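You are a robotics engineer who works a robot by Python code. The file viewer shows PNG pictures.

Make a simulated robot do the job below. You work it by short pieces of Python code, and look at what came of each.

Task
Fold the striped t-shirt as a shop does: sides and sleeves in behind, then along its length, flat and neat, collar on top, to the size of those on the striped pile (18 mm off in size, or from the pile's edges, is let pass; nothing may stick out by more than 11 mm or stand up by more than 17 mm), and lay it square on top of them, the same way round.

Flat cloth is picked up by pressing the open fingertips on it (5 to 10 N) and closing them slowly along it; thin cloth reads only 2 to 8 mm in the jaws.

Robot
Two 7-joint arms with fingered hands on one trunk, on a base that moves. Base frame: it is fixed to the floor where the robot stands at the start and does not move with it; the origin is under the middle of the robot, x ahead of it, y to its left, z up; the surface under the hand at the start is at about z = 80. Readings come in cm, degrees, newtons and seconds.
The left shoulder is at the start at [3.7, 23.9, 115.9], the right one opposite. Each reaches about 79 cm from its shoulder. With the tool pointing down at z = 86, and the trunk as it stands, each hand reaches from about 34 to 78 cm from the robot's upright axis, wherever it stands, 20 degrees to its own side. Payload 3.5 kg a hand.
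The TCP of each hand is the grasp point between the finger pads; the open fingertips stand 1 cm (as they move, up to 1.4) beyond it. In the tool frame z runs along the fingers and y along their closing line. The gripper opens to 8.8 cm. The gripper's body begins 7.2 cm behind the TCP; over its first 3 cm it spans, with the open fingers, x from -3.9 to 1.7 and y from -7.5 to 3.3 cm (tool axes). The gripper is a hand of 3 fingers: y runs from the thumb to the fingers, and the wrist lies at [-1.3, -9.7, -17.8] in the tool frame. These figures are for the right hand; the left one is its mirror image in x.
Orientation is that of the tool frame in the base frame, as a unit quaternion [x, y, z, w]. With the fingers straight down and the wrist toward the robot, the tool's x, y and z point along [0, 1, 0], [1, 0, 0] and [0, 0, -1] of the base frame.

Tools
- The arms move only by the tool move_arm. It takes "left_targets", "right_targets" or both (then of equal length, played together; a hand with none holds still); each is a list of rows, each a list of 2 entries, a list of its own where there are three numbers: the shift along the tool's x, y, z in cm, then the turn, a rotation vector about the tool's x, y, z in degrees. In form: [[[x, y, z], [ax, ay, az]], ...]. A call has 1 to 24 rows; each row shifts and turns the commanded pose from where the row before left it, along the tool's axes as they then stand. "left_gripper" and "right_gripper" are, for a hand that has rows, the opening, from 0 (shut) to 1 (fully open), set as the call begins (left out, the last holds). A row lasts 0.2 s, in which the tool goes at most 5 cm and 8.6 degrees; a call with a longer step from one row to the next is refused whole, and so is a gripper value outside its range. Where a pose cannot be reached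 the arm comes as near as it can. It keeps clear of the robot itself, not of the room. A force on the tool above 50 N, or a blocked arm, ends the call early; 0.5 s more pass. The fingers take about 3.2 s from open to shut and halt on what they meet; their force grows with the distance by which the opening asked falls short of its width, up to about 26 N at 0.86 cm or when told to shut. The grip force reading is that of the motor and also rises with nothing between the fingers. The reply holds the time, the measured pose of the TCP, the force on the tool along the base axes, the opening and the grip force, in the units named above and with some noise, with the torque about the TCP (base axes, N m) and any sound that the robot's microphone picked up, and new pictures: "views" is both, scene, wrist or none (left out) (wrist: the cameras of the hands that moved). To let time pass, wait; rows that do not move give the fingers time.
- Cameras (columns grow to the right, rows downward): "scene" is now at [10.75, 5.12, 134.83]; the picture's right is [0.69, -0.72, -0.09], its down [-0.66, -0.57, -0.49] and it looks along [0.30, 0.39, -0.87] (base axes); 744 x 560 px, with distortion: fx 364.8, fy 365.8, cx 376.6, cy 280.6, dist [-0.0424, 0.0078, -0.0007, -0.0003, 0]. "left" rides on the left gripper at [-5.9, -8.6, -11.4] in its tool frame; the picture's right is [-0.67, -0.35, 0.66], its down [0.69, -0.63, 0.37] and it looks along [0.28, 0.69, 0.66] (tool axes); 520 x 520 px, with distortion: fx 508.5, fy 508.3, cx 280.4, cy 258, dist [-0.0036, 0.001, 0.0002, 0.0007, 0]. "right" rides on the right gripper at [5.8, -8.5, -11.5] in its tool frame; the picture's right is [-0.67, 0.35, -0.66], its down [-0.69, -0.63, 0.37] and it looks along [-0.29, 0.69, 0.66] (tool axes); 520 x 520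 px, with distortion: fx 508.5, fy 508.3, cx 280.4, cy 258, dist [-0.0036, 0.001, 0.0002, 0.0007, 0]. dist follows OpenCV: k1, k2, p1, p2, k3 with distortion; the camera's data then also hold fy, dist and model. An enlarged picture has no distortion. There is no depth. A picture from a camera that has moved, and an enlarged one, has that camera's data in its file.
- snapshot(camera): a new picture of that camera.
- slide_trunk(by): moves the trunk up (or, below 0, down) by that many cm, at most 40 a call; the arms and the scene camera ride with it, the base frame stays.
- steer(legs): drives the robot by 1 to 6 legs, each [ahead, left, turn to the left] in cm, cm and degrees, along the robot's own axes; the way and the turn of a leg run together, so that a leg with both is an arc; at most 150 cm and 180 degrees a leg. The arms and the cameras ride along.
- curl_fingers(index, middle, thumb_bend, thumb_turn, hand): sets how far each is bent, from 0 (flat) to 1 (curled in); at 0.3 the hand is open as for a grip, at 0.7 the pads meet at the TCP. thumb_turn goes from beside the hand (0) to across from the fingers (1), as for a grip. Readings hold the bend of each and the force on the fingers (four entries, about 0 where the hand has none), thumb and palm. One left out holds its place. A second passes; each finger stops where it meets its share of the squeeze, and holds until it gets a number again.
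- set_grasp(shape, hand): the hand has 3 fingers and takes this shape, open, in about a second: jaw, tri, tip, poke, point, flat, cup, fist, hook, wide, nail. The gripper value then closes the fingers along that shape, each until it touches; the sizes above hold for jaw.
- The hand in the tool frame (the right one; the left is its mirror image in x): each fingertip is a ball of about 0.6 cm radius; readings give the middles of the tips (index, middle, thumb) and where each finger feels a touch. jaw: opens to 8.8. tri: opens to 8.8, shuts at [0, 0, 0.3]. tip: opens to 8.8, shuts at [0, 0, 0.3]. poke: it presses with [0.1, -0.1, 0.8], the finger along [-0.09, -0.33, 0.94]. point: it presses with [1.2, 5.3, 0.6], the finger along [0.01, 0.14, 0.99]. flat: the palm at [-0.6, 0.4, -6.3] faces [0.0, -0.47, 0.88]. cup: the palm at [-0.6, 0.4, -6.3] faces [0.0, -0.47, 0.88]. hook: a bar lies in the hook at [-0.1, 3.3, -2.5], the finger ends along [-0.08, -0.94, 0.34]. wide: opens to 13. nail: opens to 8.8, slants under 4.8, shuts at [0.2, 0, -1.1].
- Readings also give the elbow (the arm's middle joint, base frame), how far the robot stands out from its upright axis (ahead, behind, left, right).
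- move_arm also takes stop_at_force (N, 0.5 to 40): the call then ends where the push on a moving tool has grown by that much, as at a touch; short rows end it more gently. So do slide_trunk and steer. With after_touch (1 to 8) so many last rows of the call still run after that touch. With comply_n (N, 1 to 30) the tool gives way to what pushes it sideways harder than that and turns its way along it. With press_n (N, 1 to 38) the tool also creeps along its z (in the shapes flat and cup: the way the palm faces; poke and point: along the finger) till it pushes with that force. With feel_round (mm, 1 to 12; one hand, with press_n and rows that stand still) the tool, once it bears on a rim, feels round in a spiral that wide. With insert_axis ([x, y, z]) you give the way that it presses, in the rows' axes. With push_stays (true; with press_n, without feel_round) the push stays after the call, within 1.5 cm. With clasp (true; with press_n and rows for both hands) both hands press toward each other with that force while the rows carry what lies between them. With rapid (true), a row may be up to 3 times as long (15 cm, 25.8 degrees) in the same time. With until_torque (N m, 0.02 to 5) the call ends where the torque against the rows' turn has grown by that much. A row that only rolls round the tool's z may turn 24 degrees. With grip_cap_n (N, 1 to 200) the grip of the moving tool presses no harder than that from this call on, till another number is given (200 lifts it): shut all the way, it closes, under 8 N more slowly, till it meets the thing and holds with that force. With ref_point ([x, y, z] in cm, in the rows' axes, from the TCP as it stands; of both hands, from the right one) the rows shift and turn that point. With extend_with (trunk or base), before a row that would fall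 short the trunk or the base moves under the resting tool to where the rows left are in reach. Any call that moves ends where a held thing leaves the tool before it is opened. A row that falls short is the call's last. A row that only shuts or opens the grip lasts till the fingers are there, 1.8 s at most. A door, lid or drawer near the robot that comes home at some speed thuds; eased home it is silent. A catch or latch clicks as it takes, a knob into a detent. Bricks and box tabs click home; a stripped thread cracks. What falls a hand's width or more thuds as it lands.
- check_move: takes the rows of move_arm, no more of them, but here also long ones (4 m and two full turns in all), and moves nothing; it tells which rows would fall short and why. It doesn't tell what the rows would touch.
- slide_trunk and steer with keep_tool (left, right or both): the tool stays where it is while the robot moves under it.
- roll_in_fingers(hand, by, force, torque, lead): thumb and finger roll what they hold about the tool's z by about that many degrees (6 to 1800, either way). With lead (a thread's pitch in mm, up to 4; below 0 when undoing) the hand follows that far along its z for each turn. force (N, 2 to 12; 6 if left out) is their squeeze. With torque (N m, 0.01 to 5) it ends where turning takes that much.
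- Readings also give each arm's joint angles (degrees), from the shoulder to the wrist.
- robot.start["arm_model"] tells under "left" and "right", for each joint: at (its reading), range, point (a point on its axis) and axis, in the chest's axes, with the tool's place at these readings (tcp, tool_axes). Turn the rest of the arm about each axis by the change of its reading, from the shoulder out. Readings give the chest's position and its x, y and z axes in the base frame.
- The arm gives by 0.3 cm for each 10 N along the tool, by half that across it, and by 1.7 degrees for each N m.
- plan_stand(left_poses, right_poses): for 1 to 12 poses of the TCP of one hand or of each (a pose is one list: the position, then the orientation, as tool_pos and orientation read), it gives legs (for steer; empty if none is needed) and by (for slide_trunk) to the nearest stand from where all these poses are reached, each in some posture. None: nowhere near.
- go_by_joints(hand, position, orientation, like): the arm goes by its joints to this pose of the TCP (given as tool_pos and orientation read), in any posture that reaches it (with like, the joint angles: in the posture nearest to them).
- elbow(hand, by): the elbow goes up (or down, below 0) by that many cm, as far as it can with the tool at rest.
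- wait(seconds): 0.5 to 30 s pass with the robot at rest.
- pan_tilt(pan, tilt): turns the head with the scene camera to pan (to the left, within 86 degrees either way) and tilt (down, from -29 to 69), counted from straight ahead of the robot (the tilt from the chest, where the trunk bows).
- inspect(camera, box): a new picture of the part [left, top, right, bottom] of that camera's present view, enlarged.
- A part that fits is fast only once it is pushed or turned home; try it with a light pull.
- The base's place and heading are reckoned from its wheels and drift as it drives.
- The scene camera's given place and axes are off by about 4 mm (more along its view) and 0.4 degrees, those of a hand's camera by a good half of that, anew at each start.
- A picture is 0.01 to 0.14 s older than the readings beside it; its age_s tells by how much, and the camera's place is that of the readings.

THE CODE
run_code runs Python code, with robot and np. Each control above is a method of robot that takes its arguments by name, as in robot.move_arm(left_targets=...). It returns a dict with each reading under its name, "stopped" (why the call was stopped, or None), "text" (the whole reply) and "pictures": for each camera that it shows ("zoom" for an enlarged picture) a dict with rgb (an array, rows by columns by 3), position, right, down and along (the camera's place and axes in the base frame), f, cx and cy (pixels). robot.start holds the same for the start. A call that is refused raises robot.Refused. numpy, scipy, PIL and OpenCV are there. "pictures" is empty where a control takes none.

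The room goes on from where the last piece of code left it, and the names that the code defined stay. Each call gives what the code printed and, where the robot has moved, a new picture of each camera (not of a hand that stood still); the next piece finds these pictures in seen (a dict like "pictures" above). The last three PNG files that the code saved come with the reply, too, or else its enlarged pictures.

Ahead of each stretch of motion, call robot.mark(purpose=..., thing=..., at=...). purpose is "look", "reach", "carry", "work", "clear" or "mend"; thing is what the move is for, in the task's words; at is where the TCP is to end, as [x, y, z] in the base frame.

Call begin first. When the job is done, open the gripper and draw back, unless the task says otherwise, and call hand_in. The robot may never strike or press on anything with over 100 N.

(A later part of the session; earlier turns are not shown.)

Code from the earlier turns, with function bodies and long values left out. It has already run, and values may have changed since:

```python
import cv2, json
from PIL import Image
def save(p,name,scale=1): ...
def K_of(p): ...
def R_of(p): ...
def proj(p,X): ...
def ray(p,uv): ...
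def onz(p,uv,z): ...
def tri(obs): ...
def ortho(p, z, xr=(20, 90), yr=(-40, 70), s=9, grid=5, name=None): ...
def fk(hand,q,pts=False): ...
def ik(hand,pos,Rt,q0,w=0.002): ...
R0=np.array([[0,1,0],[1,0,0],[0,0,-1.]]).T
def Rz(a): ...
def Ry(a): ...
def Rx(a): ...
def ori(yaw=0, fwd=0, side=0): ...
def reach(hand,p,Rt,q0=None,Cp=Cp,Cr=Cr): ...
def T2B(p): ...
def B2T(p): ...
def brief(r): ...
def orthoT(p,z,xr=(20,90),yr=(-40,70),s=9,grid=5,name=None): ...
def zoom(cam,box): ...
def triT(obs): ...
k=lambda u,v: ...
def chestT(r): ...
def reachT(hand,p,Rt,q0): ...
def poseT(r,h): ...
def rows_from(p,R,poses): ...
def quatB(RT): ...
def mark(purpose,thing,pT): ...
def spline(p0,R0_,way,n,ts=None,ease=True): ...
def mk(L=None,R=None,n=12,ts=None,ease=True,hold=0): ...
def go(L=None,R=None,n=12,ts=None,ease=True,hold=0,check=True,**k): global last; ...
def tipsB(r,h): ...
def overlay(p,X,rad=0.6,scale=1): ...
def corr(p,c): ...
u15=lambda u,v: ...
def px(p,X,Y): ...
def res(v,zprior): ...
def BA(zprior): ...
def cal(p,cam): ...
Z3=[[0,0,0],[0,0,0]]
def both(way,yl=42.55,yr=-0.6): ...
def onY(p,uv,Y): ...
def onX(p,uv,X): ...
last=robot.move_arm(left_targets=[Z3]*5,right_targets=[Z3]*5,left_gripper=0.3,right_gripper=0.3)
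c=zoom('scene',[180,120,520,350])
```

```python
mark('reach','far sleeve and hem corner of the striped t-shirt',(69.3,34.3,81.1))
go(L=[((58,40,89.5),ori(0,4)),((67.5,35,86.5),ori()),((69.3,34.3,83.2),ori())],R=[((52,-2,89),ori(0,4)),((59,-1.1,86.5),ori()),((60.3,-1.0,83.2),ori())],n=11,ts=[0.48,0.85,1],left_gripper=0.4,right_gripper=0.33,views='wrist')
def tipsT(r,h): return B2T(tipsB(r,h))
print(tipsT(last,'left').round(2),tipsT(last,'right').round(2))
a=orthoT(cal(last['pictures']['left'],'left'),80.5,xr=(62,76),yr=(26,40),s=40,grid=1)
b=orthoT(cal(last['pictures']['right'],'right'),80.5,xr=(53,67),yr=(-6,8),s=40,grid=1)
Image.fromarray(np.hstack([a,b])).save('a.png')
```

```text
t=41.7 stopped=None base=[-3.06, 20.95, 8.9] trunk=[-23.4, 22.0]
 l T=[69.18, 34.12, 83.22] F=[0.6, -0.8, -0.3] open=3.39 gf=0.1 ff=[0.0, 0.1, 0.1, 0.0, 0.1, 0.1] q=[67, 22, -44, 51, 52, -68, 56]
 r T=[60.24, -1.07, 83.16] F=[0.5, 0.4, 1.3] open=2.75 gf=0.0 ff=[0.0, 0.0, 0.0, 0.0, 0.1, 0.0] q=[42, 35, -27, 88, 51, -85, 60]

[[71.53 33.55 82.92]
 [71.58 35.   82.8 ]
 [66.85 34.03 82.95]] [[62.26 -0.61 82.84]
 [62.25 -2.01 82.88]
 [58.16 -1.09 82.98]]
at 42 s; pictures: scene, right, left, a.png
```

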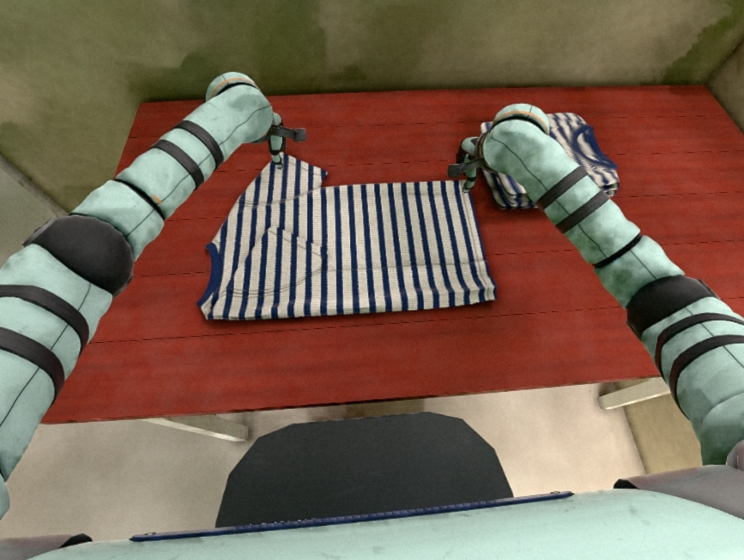

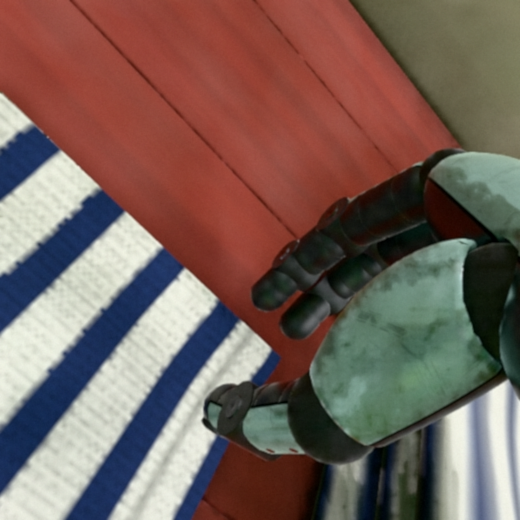

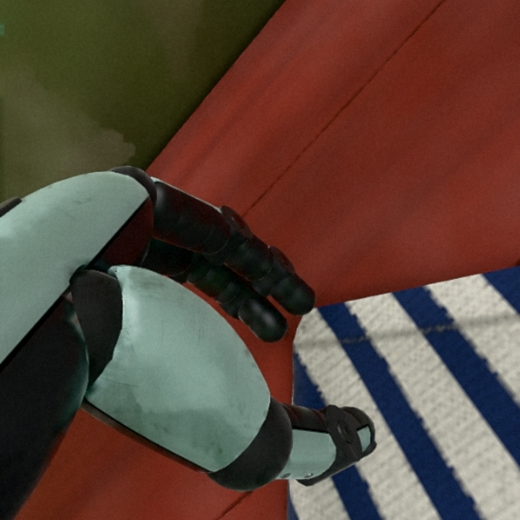

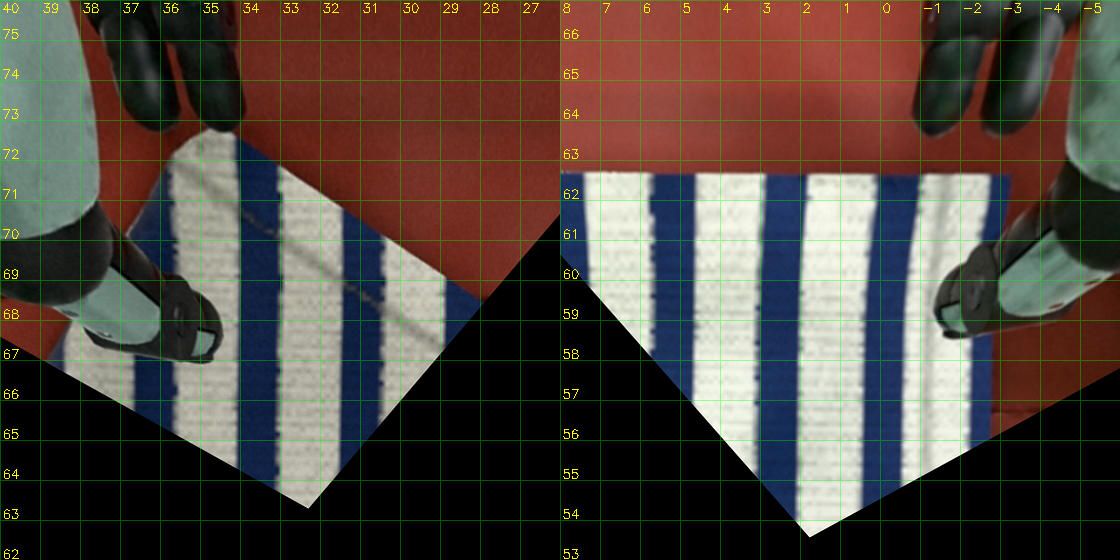

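```python
go(L=[((69.3,34.3,81.5),ori())],R=[((60.0,-1.0,81.5),ori())],n=3)
last=robot.move_arm(left_targets=[Z3]*6,right_targets=[Z3]*6,press_n=7); brief(last)
PRE2=last; print(tipsT(last,'left').round(2),tipsT(last,'right').round(2))
last=robot.move_arm(left_targets=[Z3]*9,right_targets=[Z3]*9,press_n=7,left_gripper=0,right_gripper=0,views='wrist'); brief(last)
c=zoom('scene',[180,120,520,350]); save(c,'a.png',1.5); orthoT(cal(c,'scene'),80.6,xr=(30,80),yr=(-6,52),s=18,grid=2,name='b.png')
```

```text
t=42.7 stopped=None base=[-3.07, 20.95, 8.9] trunk=[-23.4, 22.0]
 l T=[69.37, 34.26, 81.45] F=[1.8, -1.6, 2.2] open=3.39 gf=0.0 ff=[0.0, 0.0, 0.0, 0.0, 0.1, 0.0] q=[66, 21, -45, 47, 50, -64, 56]
 r T=[60.01, -1.0, 81.49] F=[0.2, 0.6, 0.5] open=2.75 gf=0.1 ff=[0.1, 0.0, 0.0, 0.0, 0.0, 0.1] q=[41, 35, -28, 86, 49, -82, 59]

t=44.4 stopped=None base=[-3.07, 20.95, 8.9] trunk=[-23.4, 22.0]
 l T=[69.3, 34.29, 81.18] F=[1.0, -0.5, 6.1] open=3.51 gf=0.1 ff=[0.0, 0.0, 0.0, 0.0, 0.1, 0.0] q=[66, 21, -45, 46, 49, -63, 55]
 r T=[59.99, -0.98, 81.1] F=[0.6, 0.5, 7.4] open=2.78 gf=0.1 ff=[0.1, 0.0, 0.0, 0.0, 0.1, 0.0] q=[41, 34, -28, 86, 48, -81, 58]

[[71.68 33.8  80.9 ]
 [71.67 35.27 80.89]
 [66.88 34.25 80.95]] [[62.01 -0.52 80.78]
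 [62.   -1.92 80.82]
 [57.89 -1.01 80.77]]
t=48.3 stopped=None base=[-3.07, 20.95, 8.9] trunk=[-23.4, 22.0]
 l T=[69.33, 34.23, 81.2] F=[-1.2, -1.2, 6.1] open=0.0 gf=25.9 ff=[0.0, 0.0, 0.0, 0.1, 0.0, 0.0] q=[67, 21, -45, 46, 49, -63, 55]
 r T=[60.01, -0.92, 81.12] F=[0.1, -0.7, 7.0] open=0.0 gf=26.2 ff=[0.0, 0.1, 0.0, 0.1, 0.1, 0.0] q=[41, 34, -28, 86, 48, -81, 58]
at 48 s; pictures: scene, right, left, a.png, b.png
```

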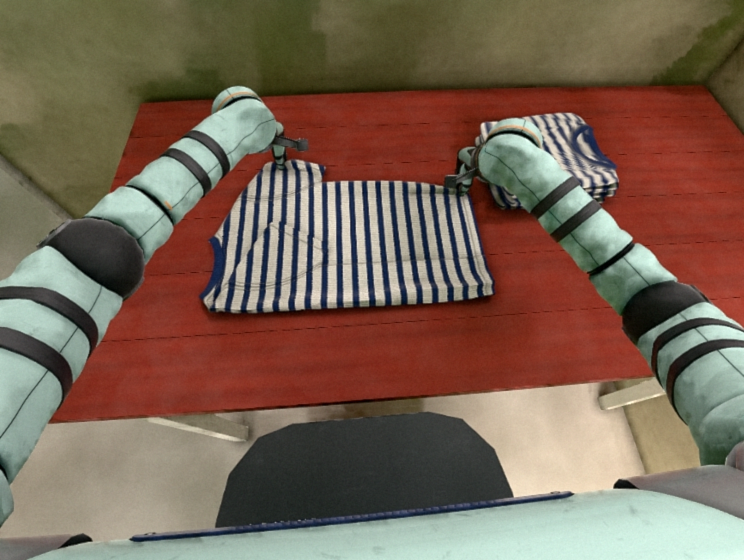

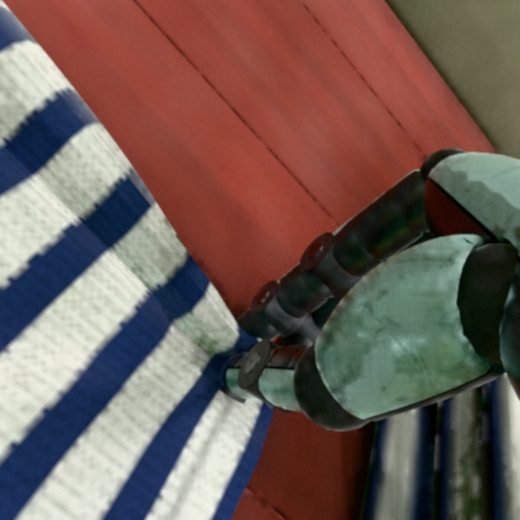

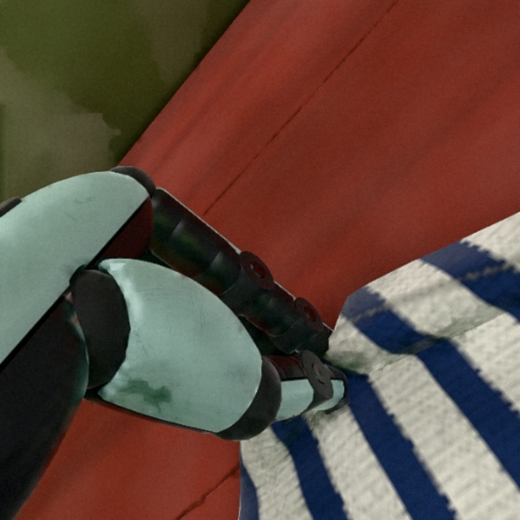

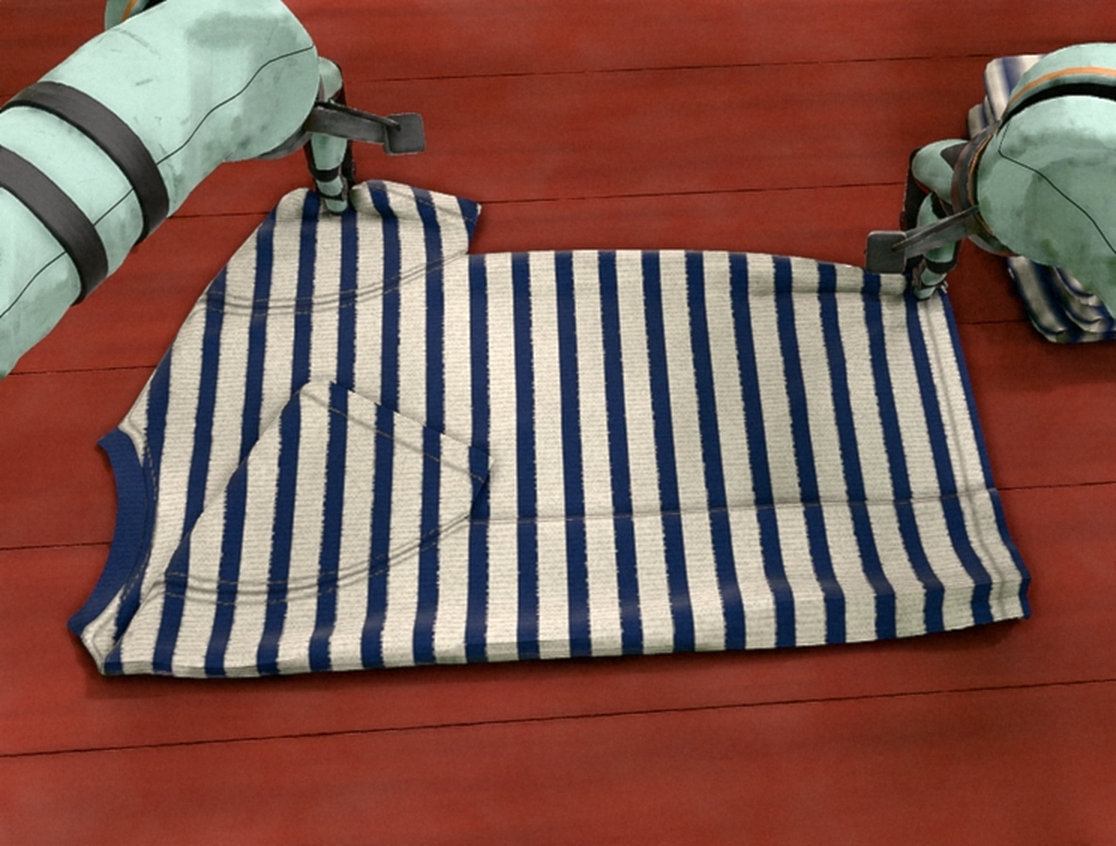

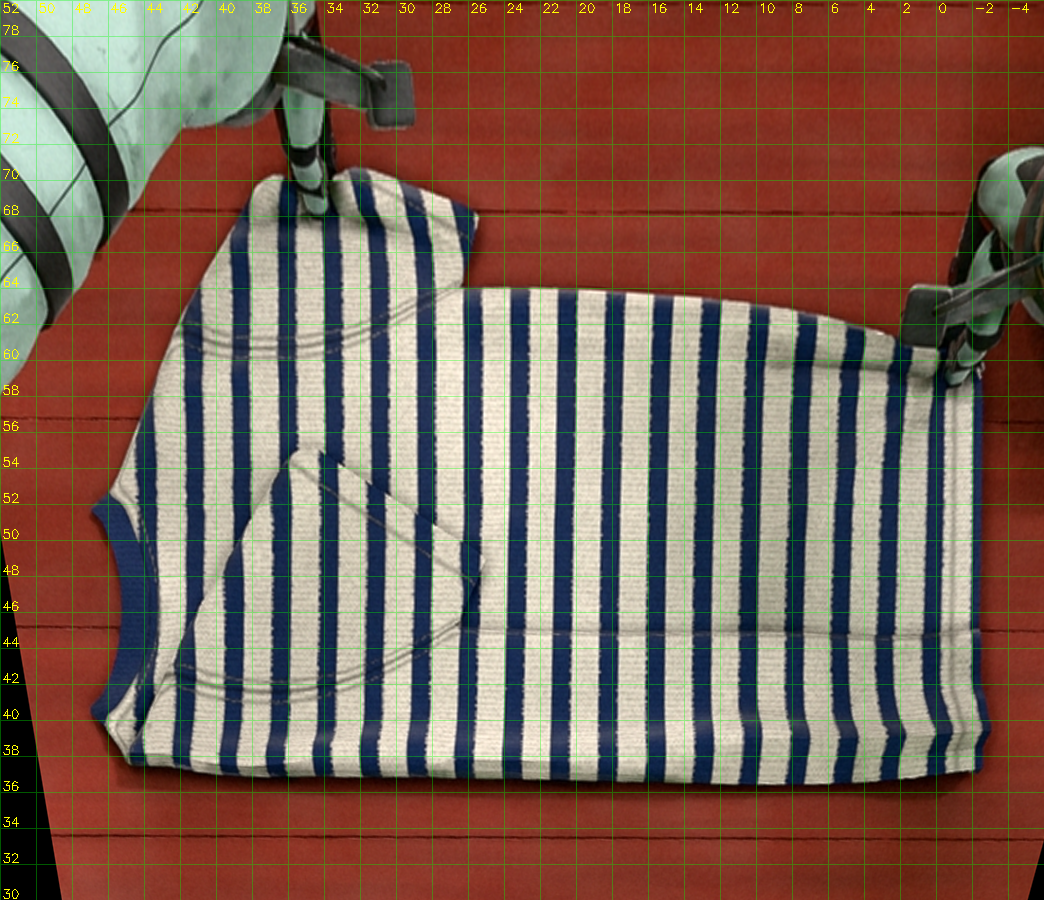

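```python
def arc(f,r,h,zend,Y,phi_end,ths=(20,45,70,95,120,145,165,180)):
    w=[]
    for th in ths:
        t=np.radians(th); phi=phi_end*np.clip((th-40)/140,0,1); p=np.radians(phi)
        cx=f+r*np.cos(t); cz=80.3+h*np.sin(t)+(zend-80.3)*th/180
        w.append(((cx+1.2*np.cos(p)-0.9*np.sin(p),Y,cz+1.2*np.sin(p)+0.9*np.cos(p)),ori(0,phi)))
    return w
ths=(20,45,70,95,120,145,165,180)
wl=arc(56.6,11.5,10.8,81.4,34.25,33); wr=arc(56.35,2.5,3.2,81.5,-0.95,38)
print([np.round(w[0],1).tolist() for w in wl]); print([np.round(w[0],1).tolist() for w in wr])
mark('work','striped t-shirt: fold second side and sleeve',wl[-1][0])
go(L=wl,R=wr,n=22,ts=list(ths),views='wrist')
c=zoom('scene',[180,140,520,370]); save(c,'a.png',1.5); orthoT(cal(c,'scene'),81,xr=(30,66),yr=(-6,52),s=18,grid=2,name='b.png')
```

```text
[[68.6, 34.2, 85.0], [65.9, 34.2, 89.1], [61.6, 34.2, 91.9], [56.6, 34.2, 92.8], [51.7, 34.2, 91.6], [47.9, 34.2, 88.7], [46.1, 34.2, 85.5], [45.6, 34.2, 82.8]]
[[59.9, -1.0, 82.4], [59.3, -1.0, 83.8], [58.3, -1.0, 84.8], [57.1, -1.0, 85.3], [55.9, -1.0, 85.2], [54.9, -1.0, 84.5], [54.4, -1.0, 83.6], [54.2, -1.0, 82.9]]
t=53.1 stopped=None base=[-3.07, 20.95, 8.9] trunk=[-23.4, 22.0]
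 l T=[45.5, 34.27, 82.6] F=[1.0, -0.6, 0.1] open=0.0 gf=25.7 ff=[0.0, 0.0, 0.0, 0.1, 0.0, 0.0] q=[27, 42, -59, 122, -6, -88, 107]
 r T=[54.21, -0.96, 82.58] F=[1.2, 0.7, -0.5] open=0.0 gf=25.7 ff=[0.0, 0.1, 0.1, 0.0, 0.0, 0.0] q=[13, 33, -26, 108, -14, -49, 74]
at 53 s; pictures: scene, right, left, a.png, b.png
```

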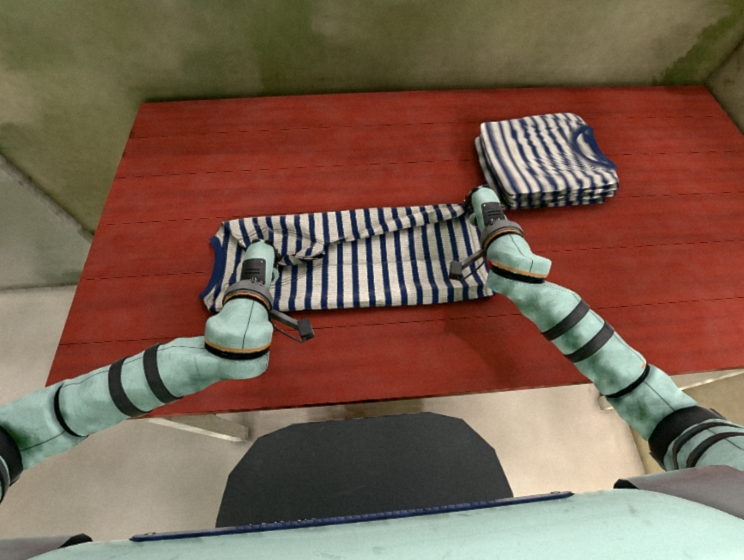

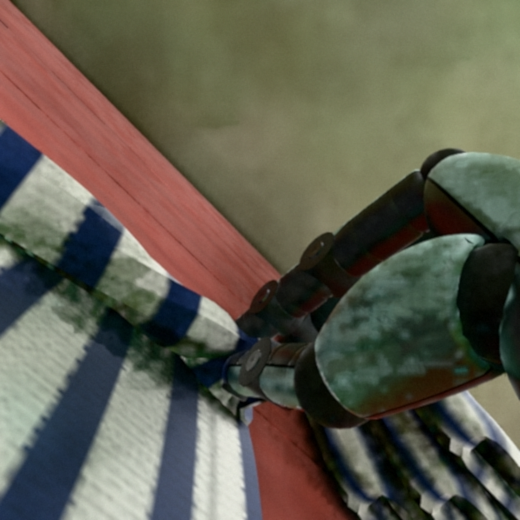

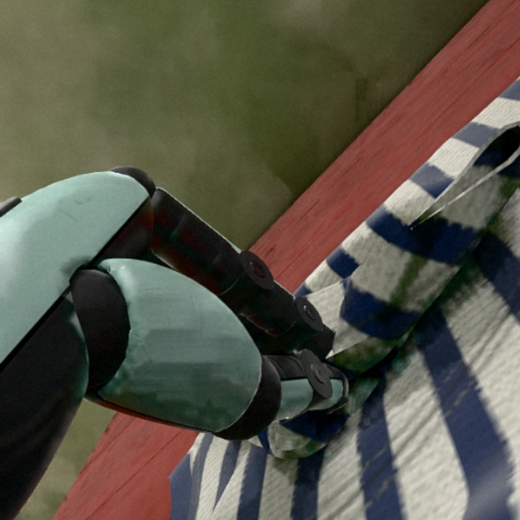

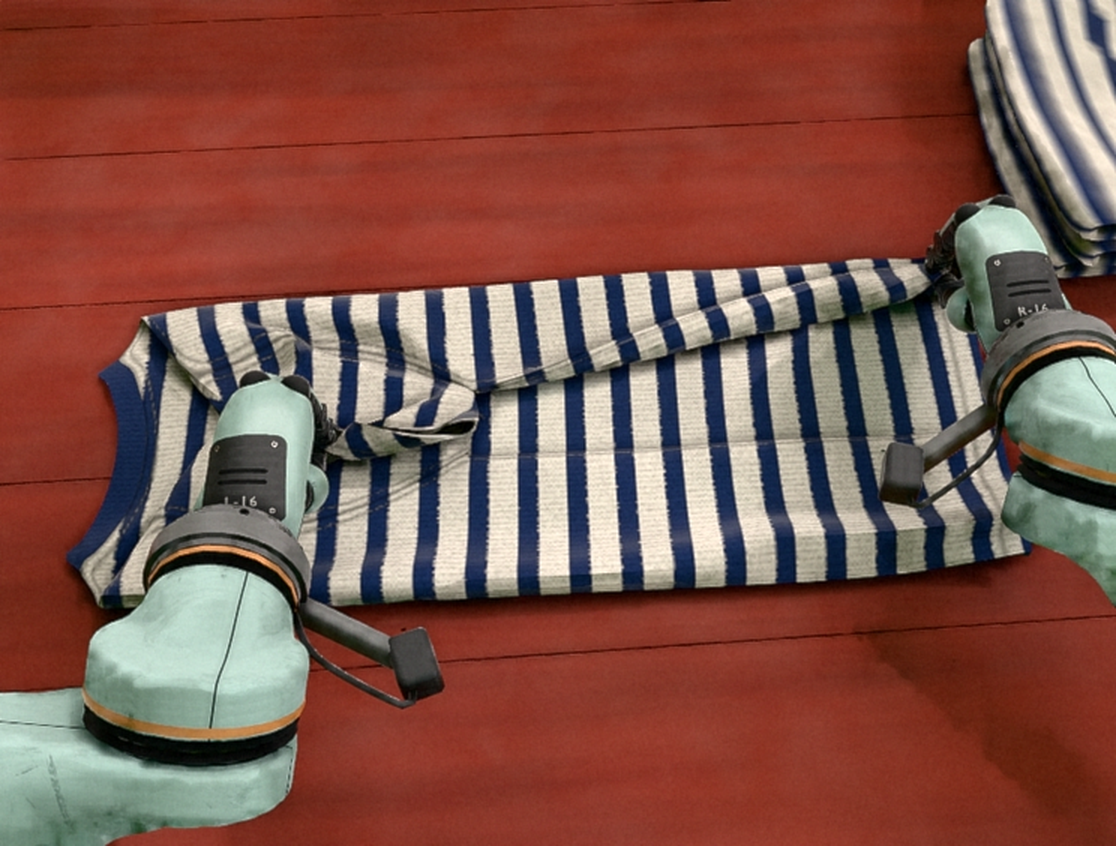

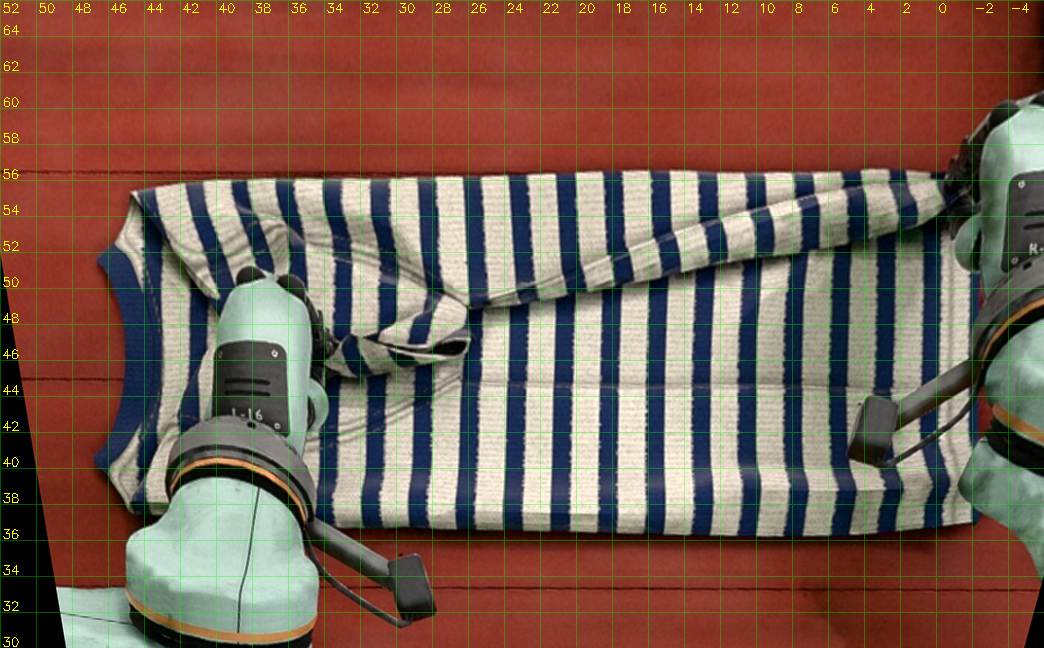

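```python
mark('clear','second side fold',(45,34.3,83.1))
go(L=[((45.2,34.3,83.1),ori(0,31))],R=[((53.9,-1.0,83.0),ori(0,36))],n=3,hold=3,left_gripper=0.3,right_gripper=0.3,views='wrist')
c=zoom('scene',[180,140,520,370]); save(c,'a.png',1.5)
```

```text
t=54.6 stopped=None base=[-3.07, 20.95, 8.9] trunk=[-23.4, 22.0]
 l T=[45.32, 34.38, 83.07] F=[-0.6, -0.5, -0.4] open=2.78 gf=0.0 ff=[0.0, 0.0, 0.0, 0.0, 0.1, 0.0] q=[27, 42, -58, 124, -2, -89, 105]
 r T=[53.93, -1.04, 82.98] F=[0.2, 0.8, -0.6] open=2.84 gf=0.1 ff=[0.0, 0.1, 0.1, 0.1, 0.1, 0.0] q=[14, 34, -26, 110, -9, -52, 73]
at 55 s; pictures: scene, right, left, a.png
```

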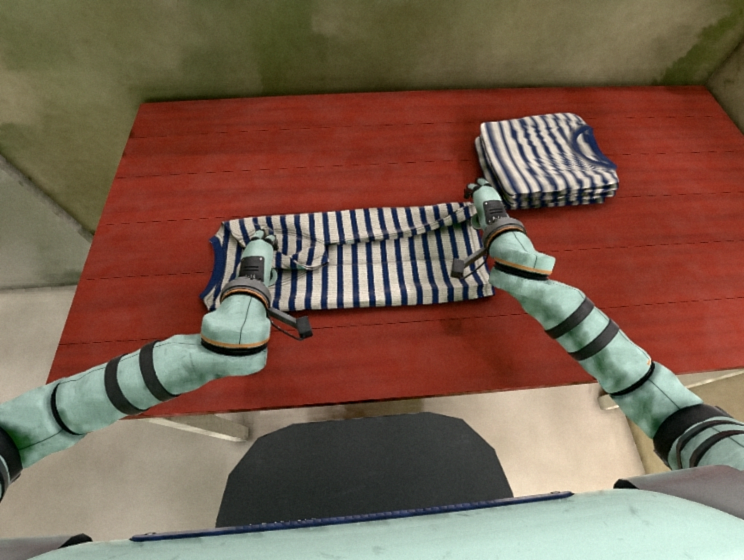

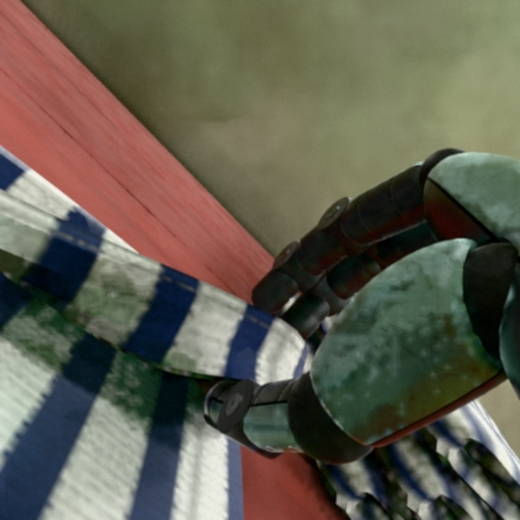

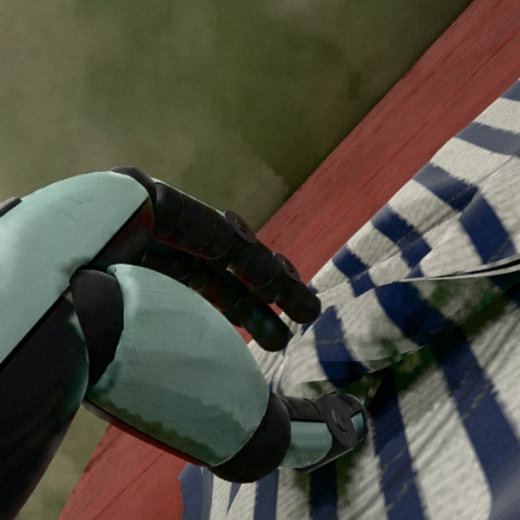

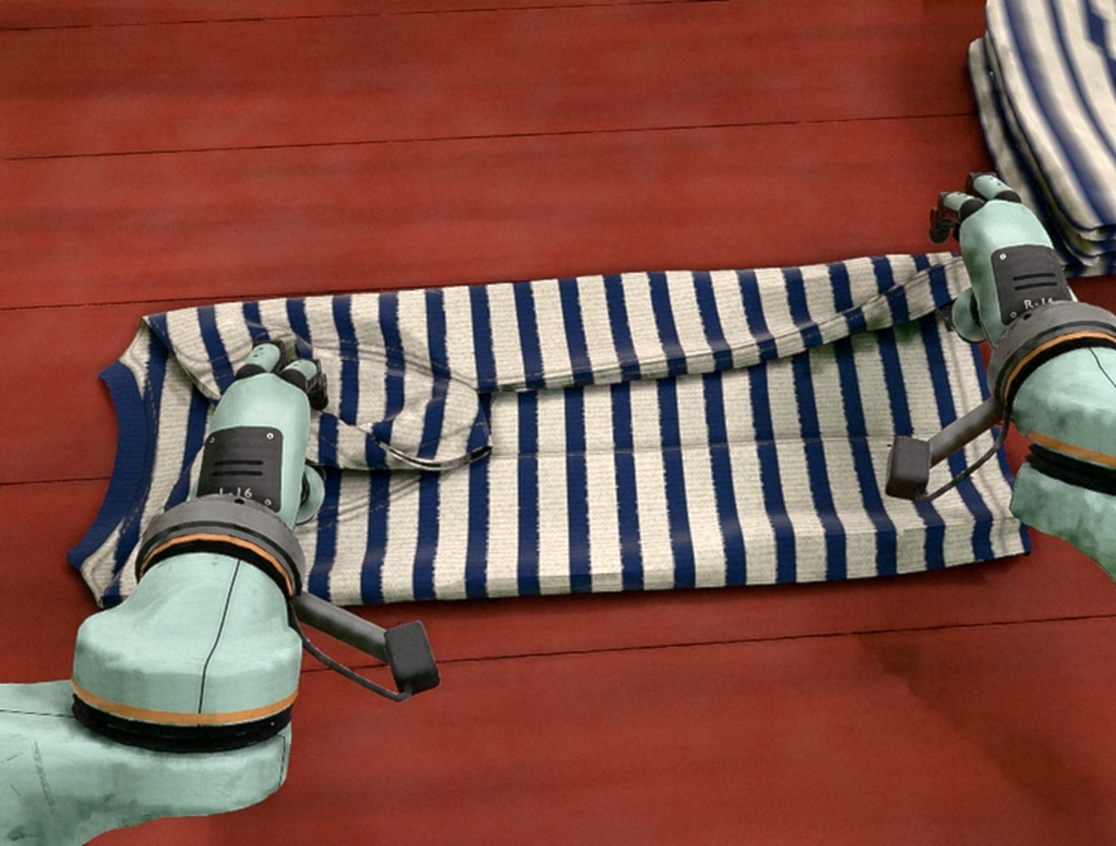

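```python
a=zoom('left',[220,220,480,480]); b=zoom('right',[110,220,370,480])
Image.fromarray(np.hstack([cv2.resize(a['rgb'].astype(np.uint8),None,fx=1.5,fy=1.5),cv2.resize(b['rgb'].astype(np.uint8),None,fx=1.5,fy=1.5)])).save('a.png')
d=zoom('scene',[230,205,354,298]); e=zoom('scene',[400,170,524,263])
Image.fromarray(np.hstack([d['rgb'],e['rgb']]).astype(np.uint8)).save('b.png')
print(tipsT(last,'left').round(2),tipsT(last,'right').round(2))
print(B2T(a['position']),B2T(b['position']))
```

```text
[[47.12 33.87 83.8 ]
 [47.09 35.22 83.82]
 [43.77 34.4  81.86]] [[55.67 -0.52 83.86]
 [55.69 -1.97 83.91]
 [52.46 -1.1  81.65]]
[32.11781573 28.31368597 88.36      ] [40.17693747  4.77390779 87.17      ]
at 55 s; pictures: a.png, b.png
```

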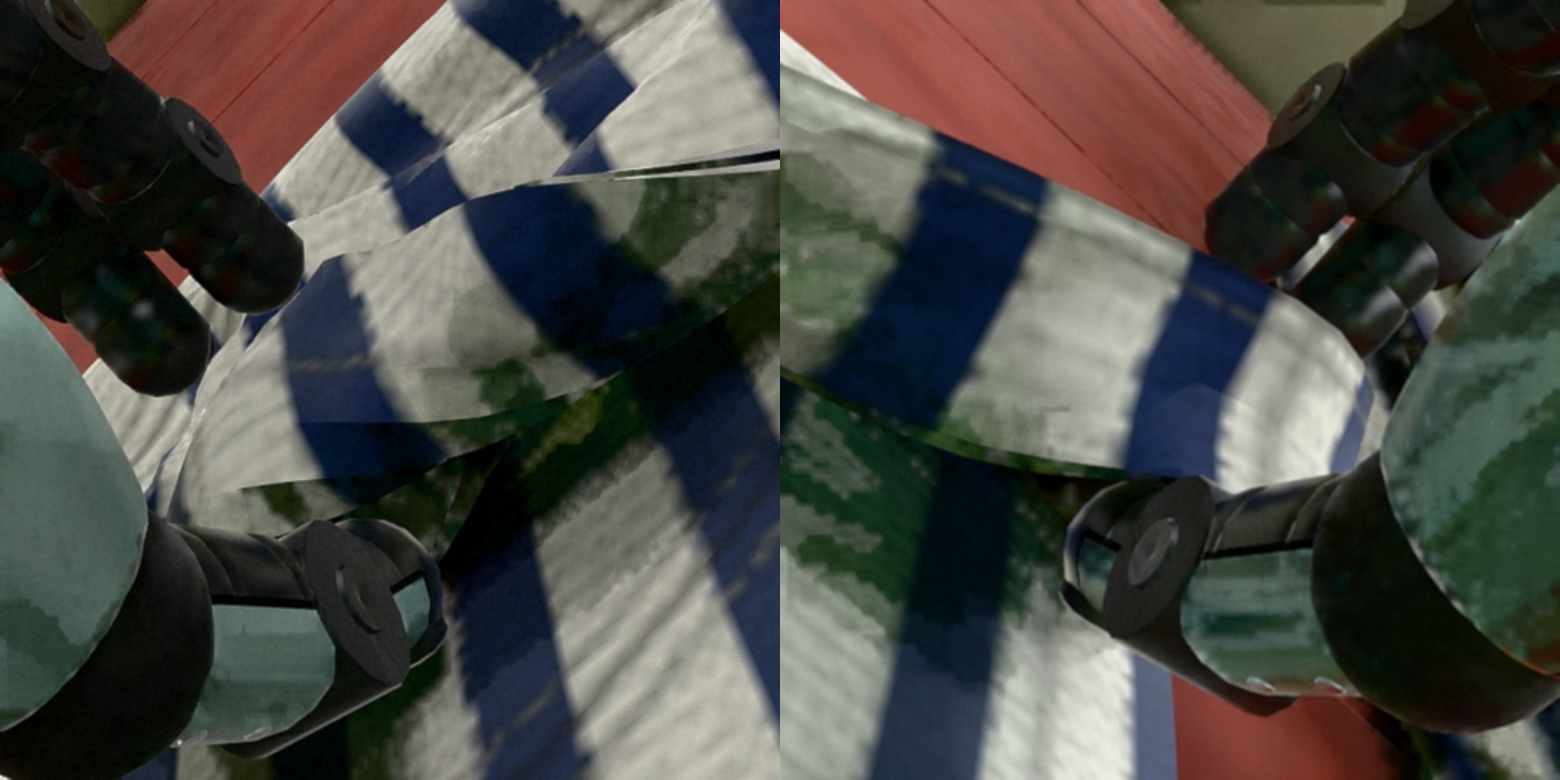

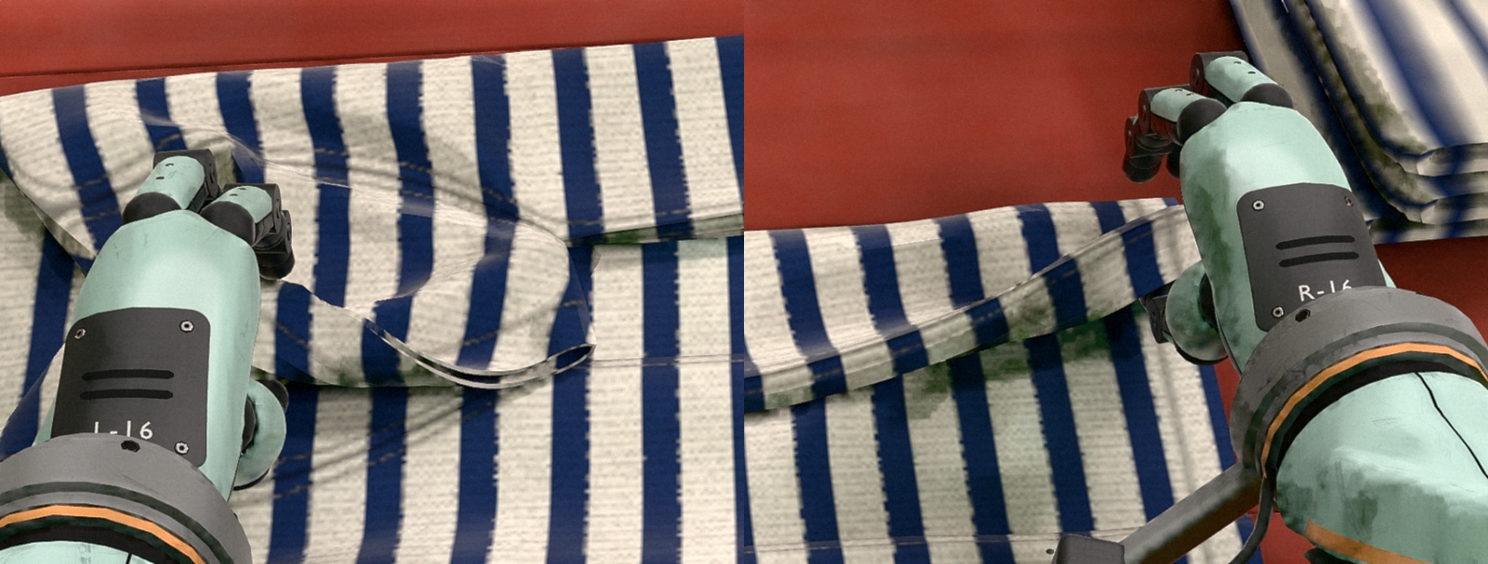

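```python
aL=cal(a,'left'); bR=cal(b,'right'); dS=cal(d,'scene'); eS=cal(e,'scene')
triT([(aL,u15(332,258)),(dS,(292,284))])
triT([(aL,u15(495,192)),(dS,(385,330))])
triT([(aL,u15(420,185)),(dS,(327,185))])
triT([(bR,u15(450,305)),(eS,(396,237))])
triT([(bR,u15(205,190)),(eS,(313,273))])
triT([(bR,u15(95,425)),(eS,(330,320))])
```

```text
[46.65 33.26 83.23] [[-8.1, 8.6], [6.9, -1.7]]
[44.86 30.9  83.26] [[6.2, -5.3], [-3.8, 0.6]]
[51.22 32.94 81.44] [[-1.9, 1.8], [2.0, -0.2]]
[5.293e+01 5.000e-02 8.385e+01] [[1.1, 1.0], [-0.7, -0.0]]
[52.17  2.59 83.3 ] [[-1.0, -0.6], [0.5, -0.0]]
[51.91  1.74 81.21] [[3.2, 1.9], [-1.5, 0.2]]
at 55 s; pictures: none, as the robot has not moved
```

```python
def byfing(x,y,z,phi,g):
    R=ori(0,phi); return (np.array([x,y,z])-R@np.array([0,g,0.3]),R)
mark('work','striped t-shirt: smooth sleeve and side flat',(38,34.3,86))
wl=[byfing(48.2,34.3,83.6,12,2.6),byfing(48.6,34.3,82.6,-5,2.8),byfing(46,34.2,82.4,-11,2.8),byfing(42.5,34.2,82.5,-13,2.8),byfing(40.5,34.2,83.2,-13,2.8),byfing(40.5,34.5,87,-10,2.8)]
wr=[byfing(55.3,-1,83.6,17,1.9),byfing(54,-1,83.0,1,1.9),byfing(52,-1,82.5,-7,1.9),byfing(49.5,-1,82.2,-10,1.9),byfing(47.8,-1,82.5,-10,1.9),byfing(46.5,-1.5,86.5,-8,1.9)]
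go(L=wl,R=wr,n=17,ts=[3,6,8.5,11,13,15],ease=False,left_gripper=0.5,views='wrist')
c=zoom('scene',[180,140,520,370]); save(c,'a.png',1.5); orthoT(cal(c,'scene'),81,xr=(30,66),yr=(-6,52),s=18,grid=2,name='b.png')
```

```text
t=58.6 stopped=None base=[-3.07, 20.95, 8.9] trunk=[-23.4, 22.0]
 l T=[37.83, 34.57, 87.84] F=[0.8, -0.5, -0.1] open=4.35 gf=0.0 ff=[0.0, 0.0, 0.0, 0.0, 0.0, 0.0] q=[38, 42, -42, 134, 80, -133, 117]
 r T=[44.66, -1.49, 87.08] F=[1.1, 1.1, -0.9] open=2.84 gf=0.1 ff=[0.0, 0.2, 0.1, 0.1, 0.0, 0.0] q=[27, 44, -21, 124, 72, -117, 83]
at 59 s; pictures: scene, right, left, a.png, b.png
```

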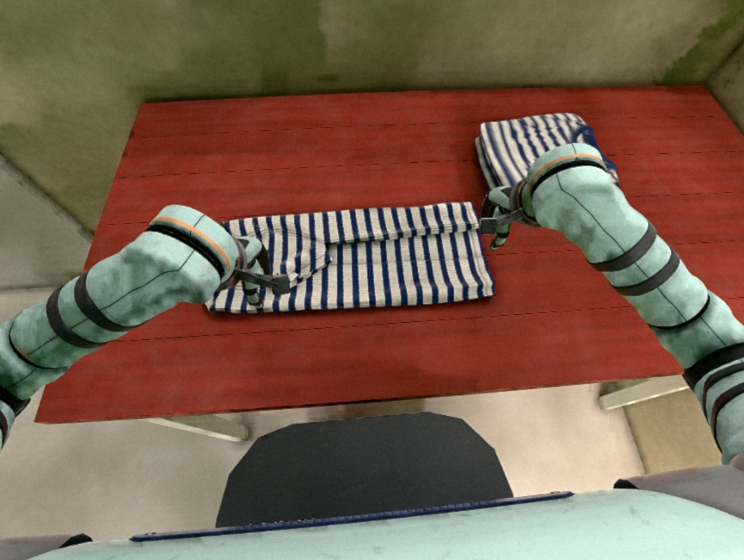

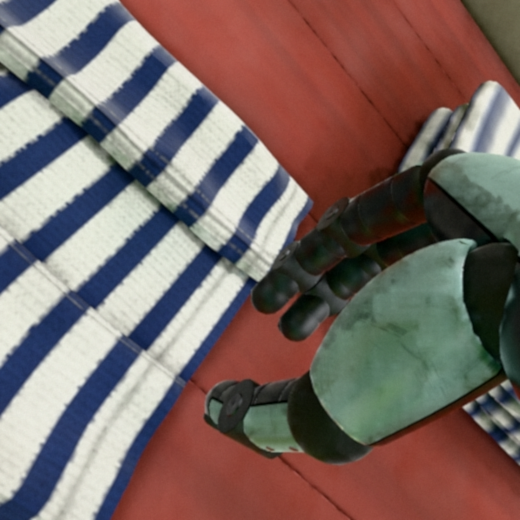

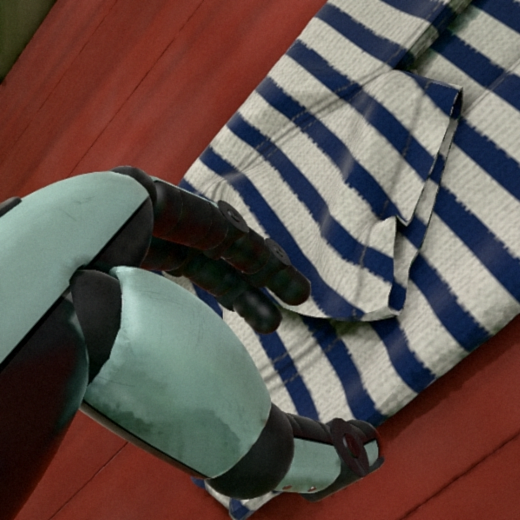

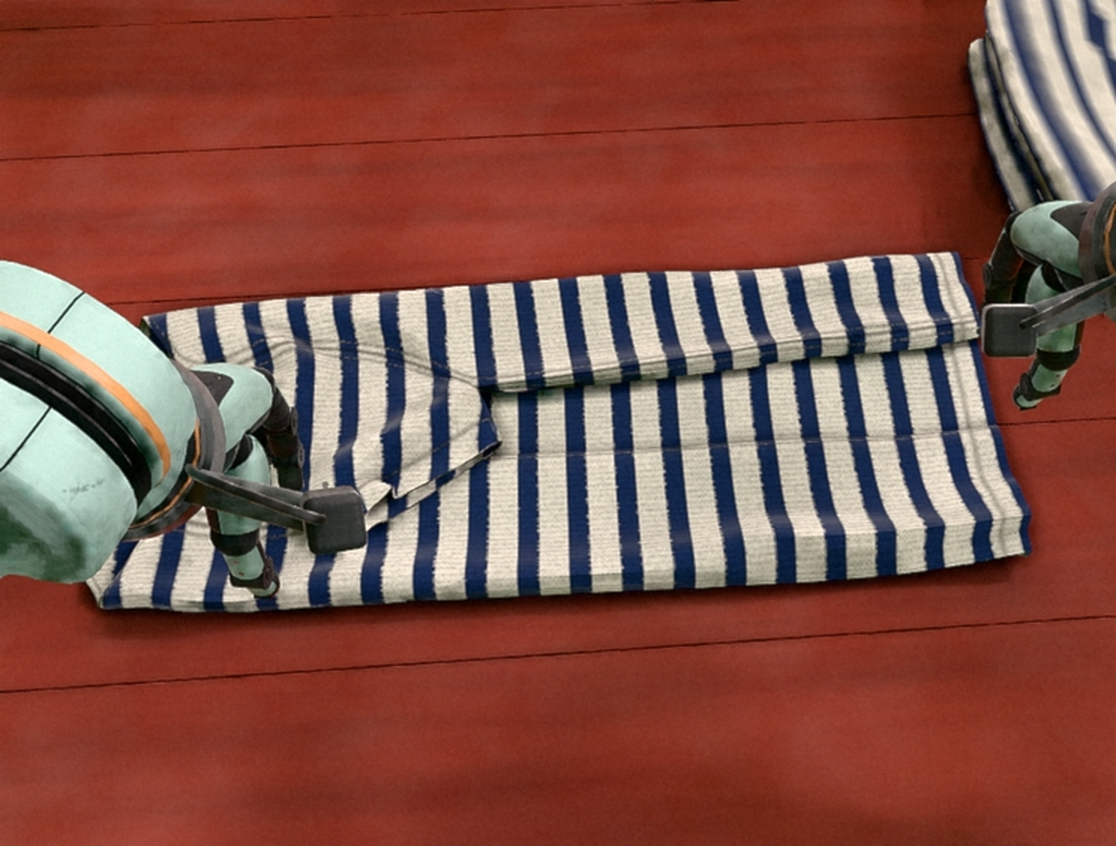

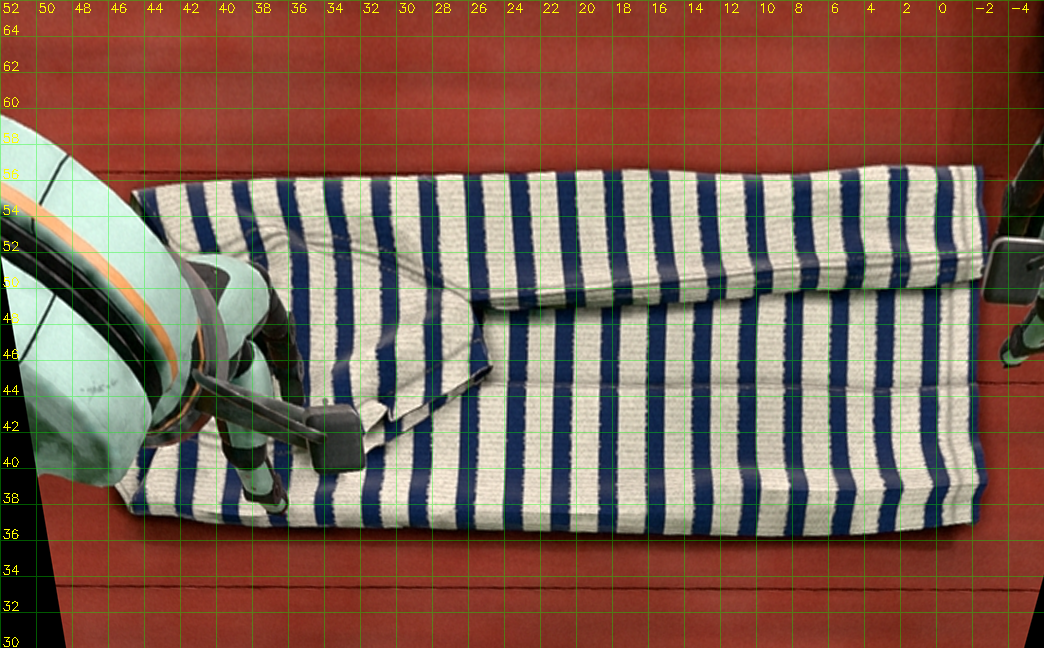

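```python
Zs6=c; W6=dict(last['pictures'])
def oril(side,fwd=0,yaw=0): return Rx(side)@Rz(yaw)@Ry(-fwd)@R0
def chk(L,R):
    t=robot.check_move(left_targets=rows_from(*poseT(last,'left'),L),right_targets=rows_from(*poseT(last,'right'),R))['text']
    print('\n'.join(l for l in t.split('\n') if 'fingertips' not in l))
def rel(seq,X,fwd): return [((X,y-(yb-21.2),z),oril(s,fwd)) for y,z,s,yb in seq]
for yb0,yb1 in((37,10),(35,8)):
  seq=[(41.5,88,-30,yb0),(41.5,81.1,-30,yb0),(40,86,-15,yb0),(36,91,15,yb0),(36-(yb0-yb1),91,15,yb1),(6,88,40,yb1),(3,83.5,57,yb1),(-3,85,57,yb1)]
  print('right far, left near',yb0)
  L=[((38,36,90),ori(0,0))]+rel(seq,39.85,6); R=[((57,8,92),ori(0,0))]+rel(seq,54.45,5); chk(L,R)
  for h,W in(('left',L),('right',R)):
      q=np.array(last[h+'_joint angles'])
      for p,Rm in W:
          q,e,el=reachT(h,p,Rm,q); print(h[0],np.round(p,0),'%.1f'%e,q.round(0),el.round(0))
  break
```

```text
right far, left near 37
left hand would fall short: row 8, 9 (row 8: the arm would meet the robot's body; short by 1.7 cm and 5.0 degrees; no clear posture reaches the last pose from here; it does with the base 0.0 cm ahead and -10.0 to the left; it does with the tool turned by [-19.0, -13.0, -19.0] degrees about the base axes; with extend_with the robot looks for a place from which the rows are in reach)
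l [38 36 90] 0.0 [  36.   45.  -41.  141.   71. -132.  116.] [22. 63. 97.]
l [40. 26. 88.] 0.0 [ 29.  38. -47. 134.  36. -89. 110.] [19. 61. 93.]
l [40. 26. 81.] 0.0 [ 25.  38. -52. 125.  23. -73. 107.] [16. 61. 92.]
l [40. 24. 86.] 0.0 [  31.   26.  -49.  129.   38. -110.  108.] [20. 55. 91.]
l [40. 20. 91.] 0.0 [  33.   -9.  -45.  114.   32. -154.   95.] [19. 37. 89.]
l [40. 20. 91.] 0.0 [  33.   -9.  -45.  114.   32. -154.   95.] [19. 37. 89.]
l [40. 17. 88.] 0.0 [  38.  -16.  -53.   89.   25. -161.   96.] [19. 33. 91.]
l [40. 14. 84.] 0.6 [  48.  -21.  -63.   61.   34. -162.  106.] [21. 29. 95.]
l [40.  8. 85.] 2.7 [  83.  -21.  -90.   55.   98. -160.  135.] [ 27.  26. 106.]
r [57  8 92] 0.0 [  51.   29.  -29.  100.   60. -112.   81.] [ 29. -12.  98.]
r [54. 26. 88.] 0.0 [  68.   -3.  -54.   66.   44. -128.   94.] [ 31.   7. 101.]
r [54. 26. 81.] 0.0 [  67.   -4.  -62.   56.   38. -113.   94.] [ 30.   8. 100.]
r [54. 24. 86.] 0.0 [  62.    6.  -53.   79.   43. -117.   96.] [31.  1. 99.]
r [54. 20. 91.] 0.0 [  50.   21.  -38.  102.   48. -100.   94.] [29. -8. 96.]
r [54. 20. 91.] 0.0 [  50.   21.  -38.  102.   48. -100.   94.] [29. -8. 96.]
r [54. 17. 88.] 0.0 [ 35.  27. -30. 103.  47. -65.  81.] [ 23. -13.  92.]
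r [54. 14. 84.] 0.0 [ 27.  31. -29.  94.  60. -34.  60.] [ 19. -16.  91.]
r [54.  8. 85.] 0.0 [ 26.  41. -28.  96.  74. -33.  52.] [ 18. -20.  94.]
at 59 s; pictures: scene
```

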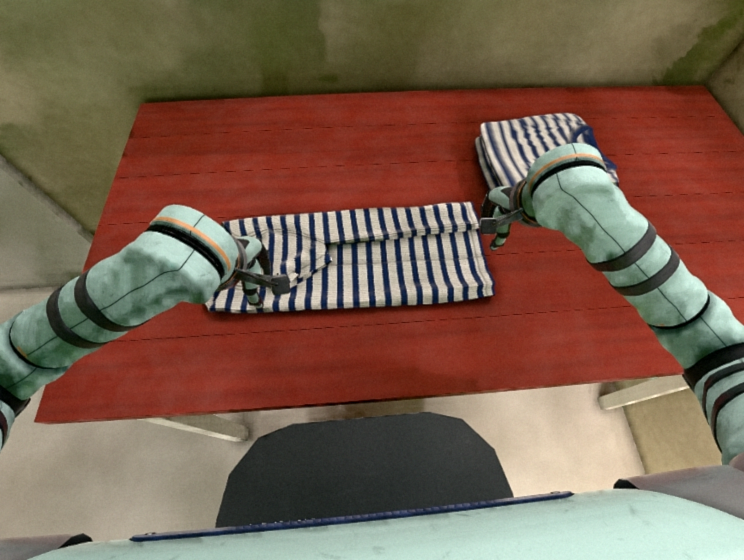

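```python
def chk2(L,R):
    t=robot.check_move(left_targets=rows_from(*poseT(last,'left'),L),right_targets=rows_from(*poseT(last,'right'),R))['text']
    return ' | '.join(l[:170] for l in t.split('\n') if 'fingertips' not in l)
Yb=21.15
L0=[((48,42,95),ori(0,0)),((55,36,92),ori(0,0))]; R0w=[((42,10,92),ori(0,0))]*2
for r0 in(7,10,13):
  for l0 in (20,30):
    seq=[(r0,88,-l0),(r0,81.1,-l0)]
    print('pick',r0,l0,chk2(L0+[((54.45,Yb+y,z),oril(s,5)) for y,z,s in seq],R0w+[((39.85,Yb+y,z),oril(s,6)) for y,z,s in seq]))
for r1 in(0,4,8):
  for l1 in (50,60):
    seq=[(r1+4,88,0),(r1+4,88,l1),(r1,83.5,l1),(r1-3,85,l1)]
    print('lay',r1,l1,chk2(L0+[((54.45,Yb+y,z),oril(s,5)) for y,z,s in seq],R0w+[((39.85,Yb+y,z),oril(s,6)) for y,z,s in seq]))
```

```text
pick 7 20 every row is in reach
pick 7 30 every row is in reach
pick 10 20 every row is in reach
pick 10 30 every row is in reach
pick 13 20 every row is in reach
pick 13 30 every row is in reach
lay 0 50 every row is in reach
lay 0 60 left hand would fall short: row 6 (row 6: the arm would meet the robot's body; short by 1.5 cm and 0.0 degrees; no clear posture reaches the last pose from here; it does 
lay 4 50 every row is in reach
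lay 4 60 every row is in reach
lay 8 50 every row is in reach
lay 8 60 every row is in reach
at 59 s; pictures: scene
```

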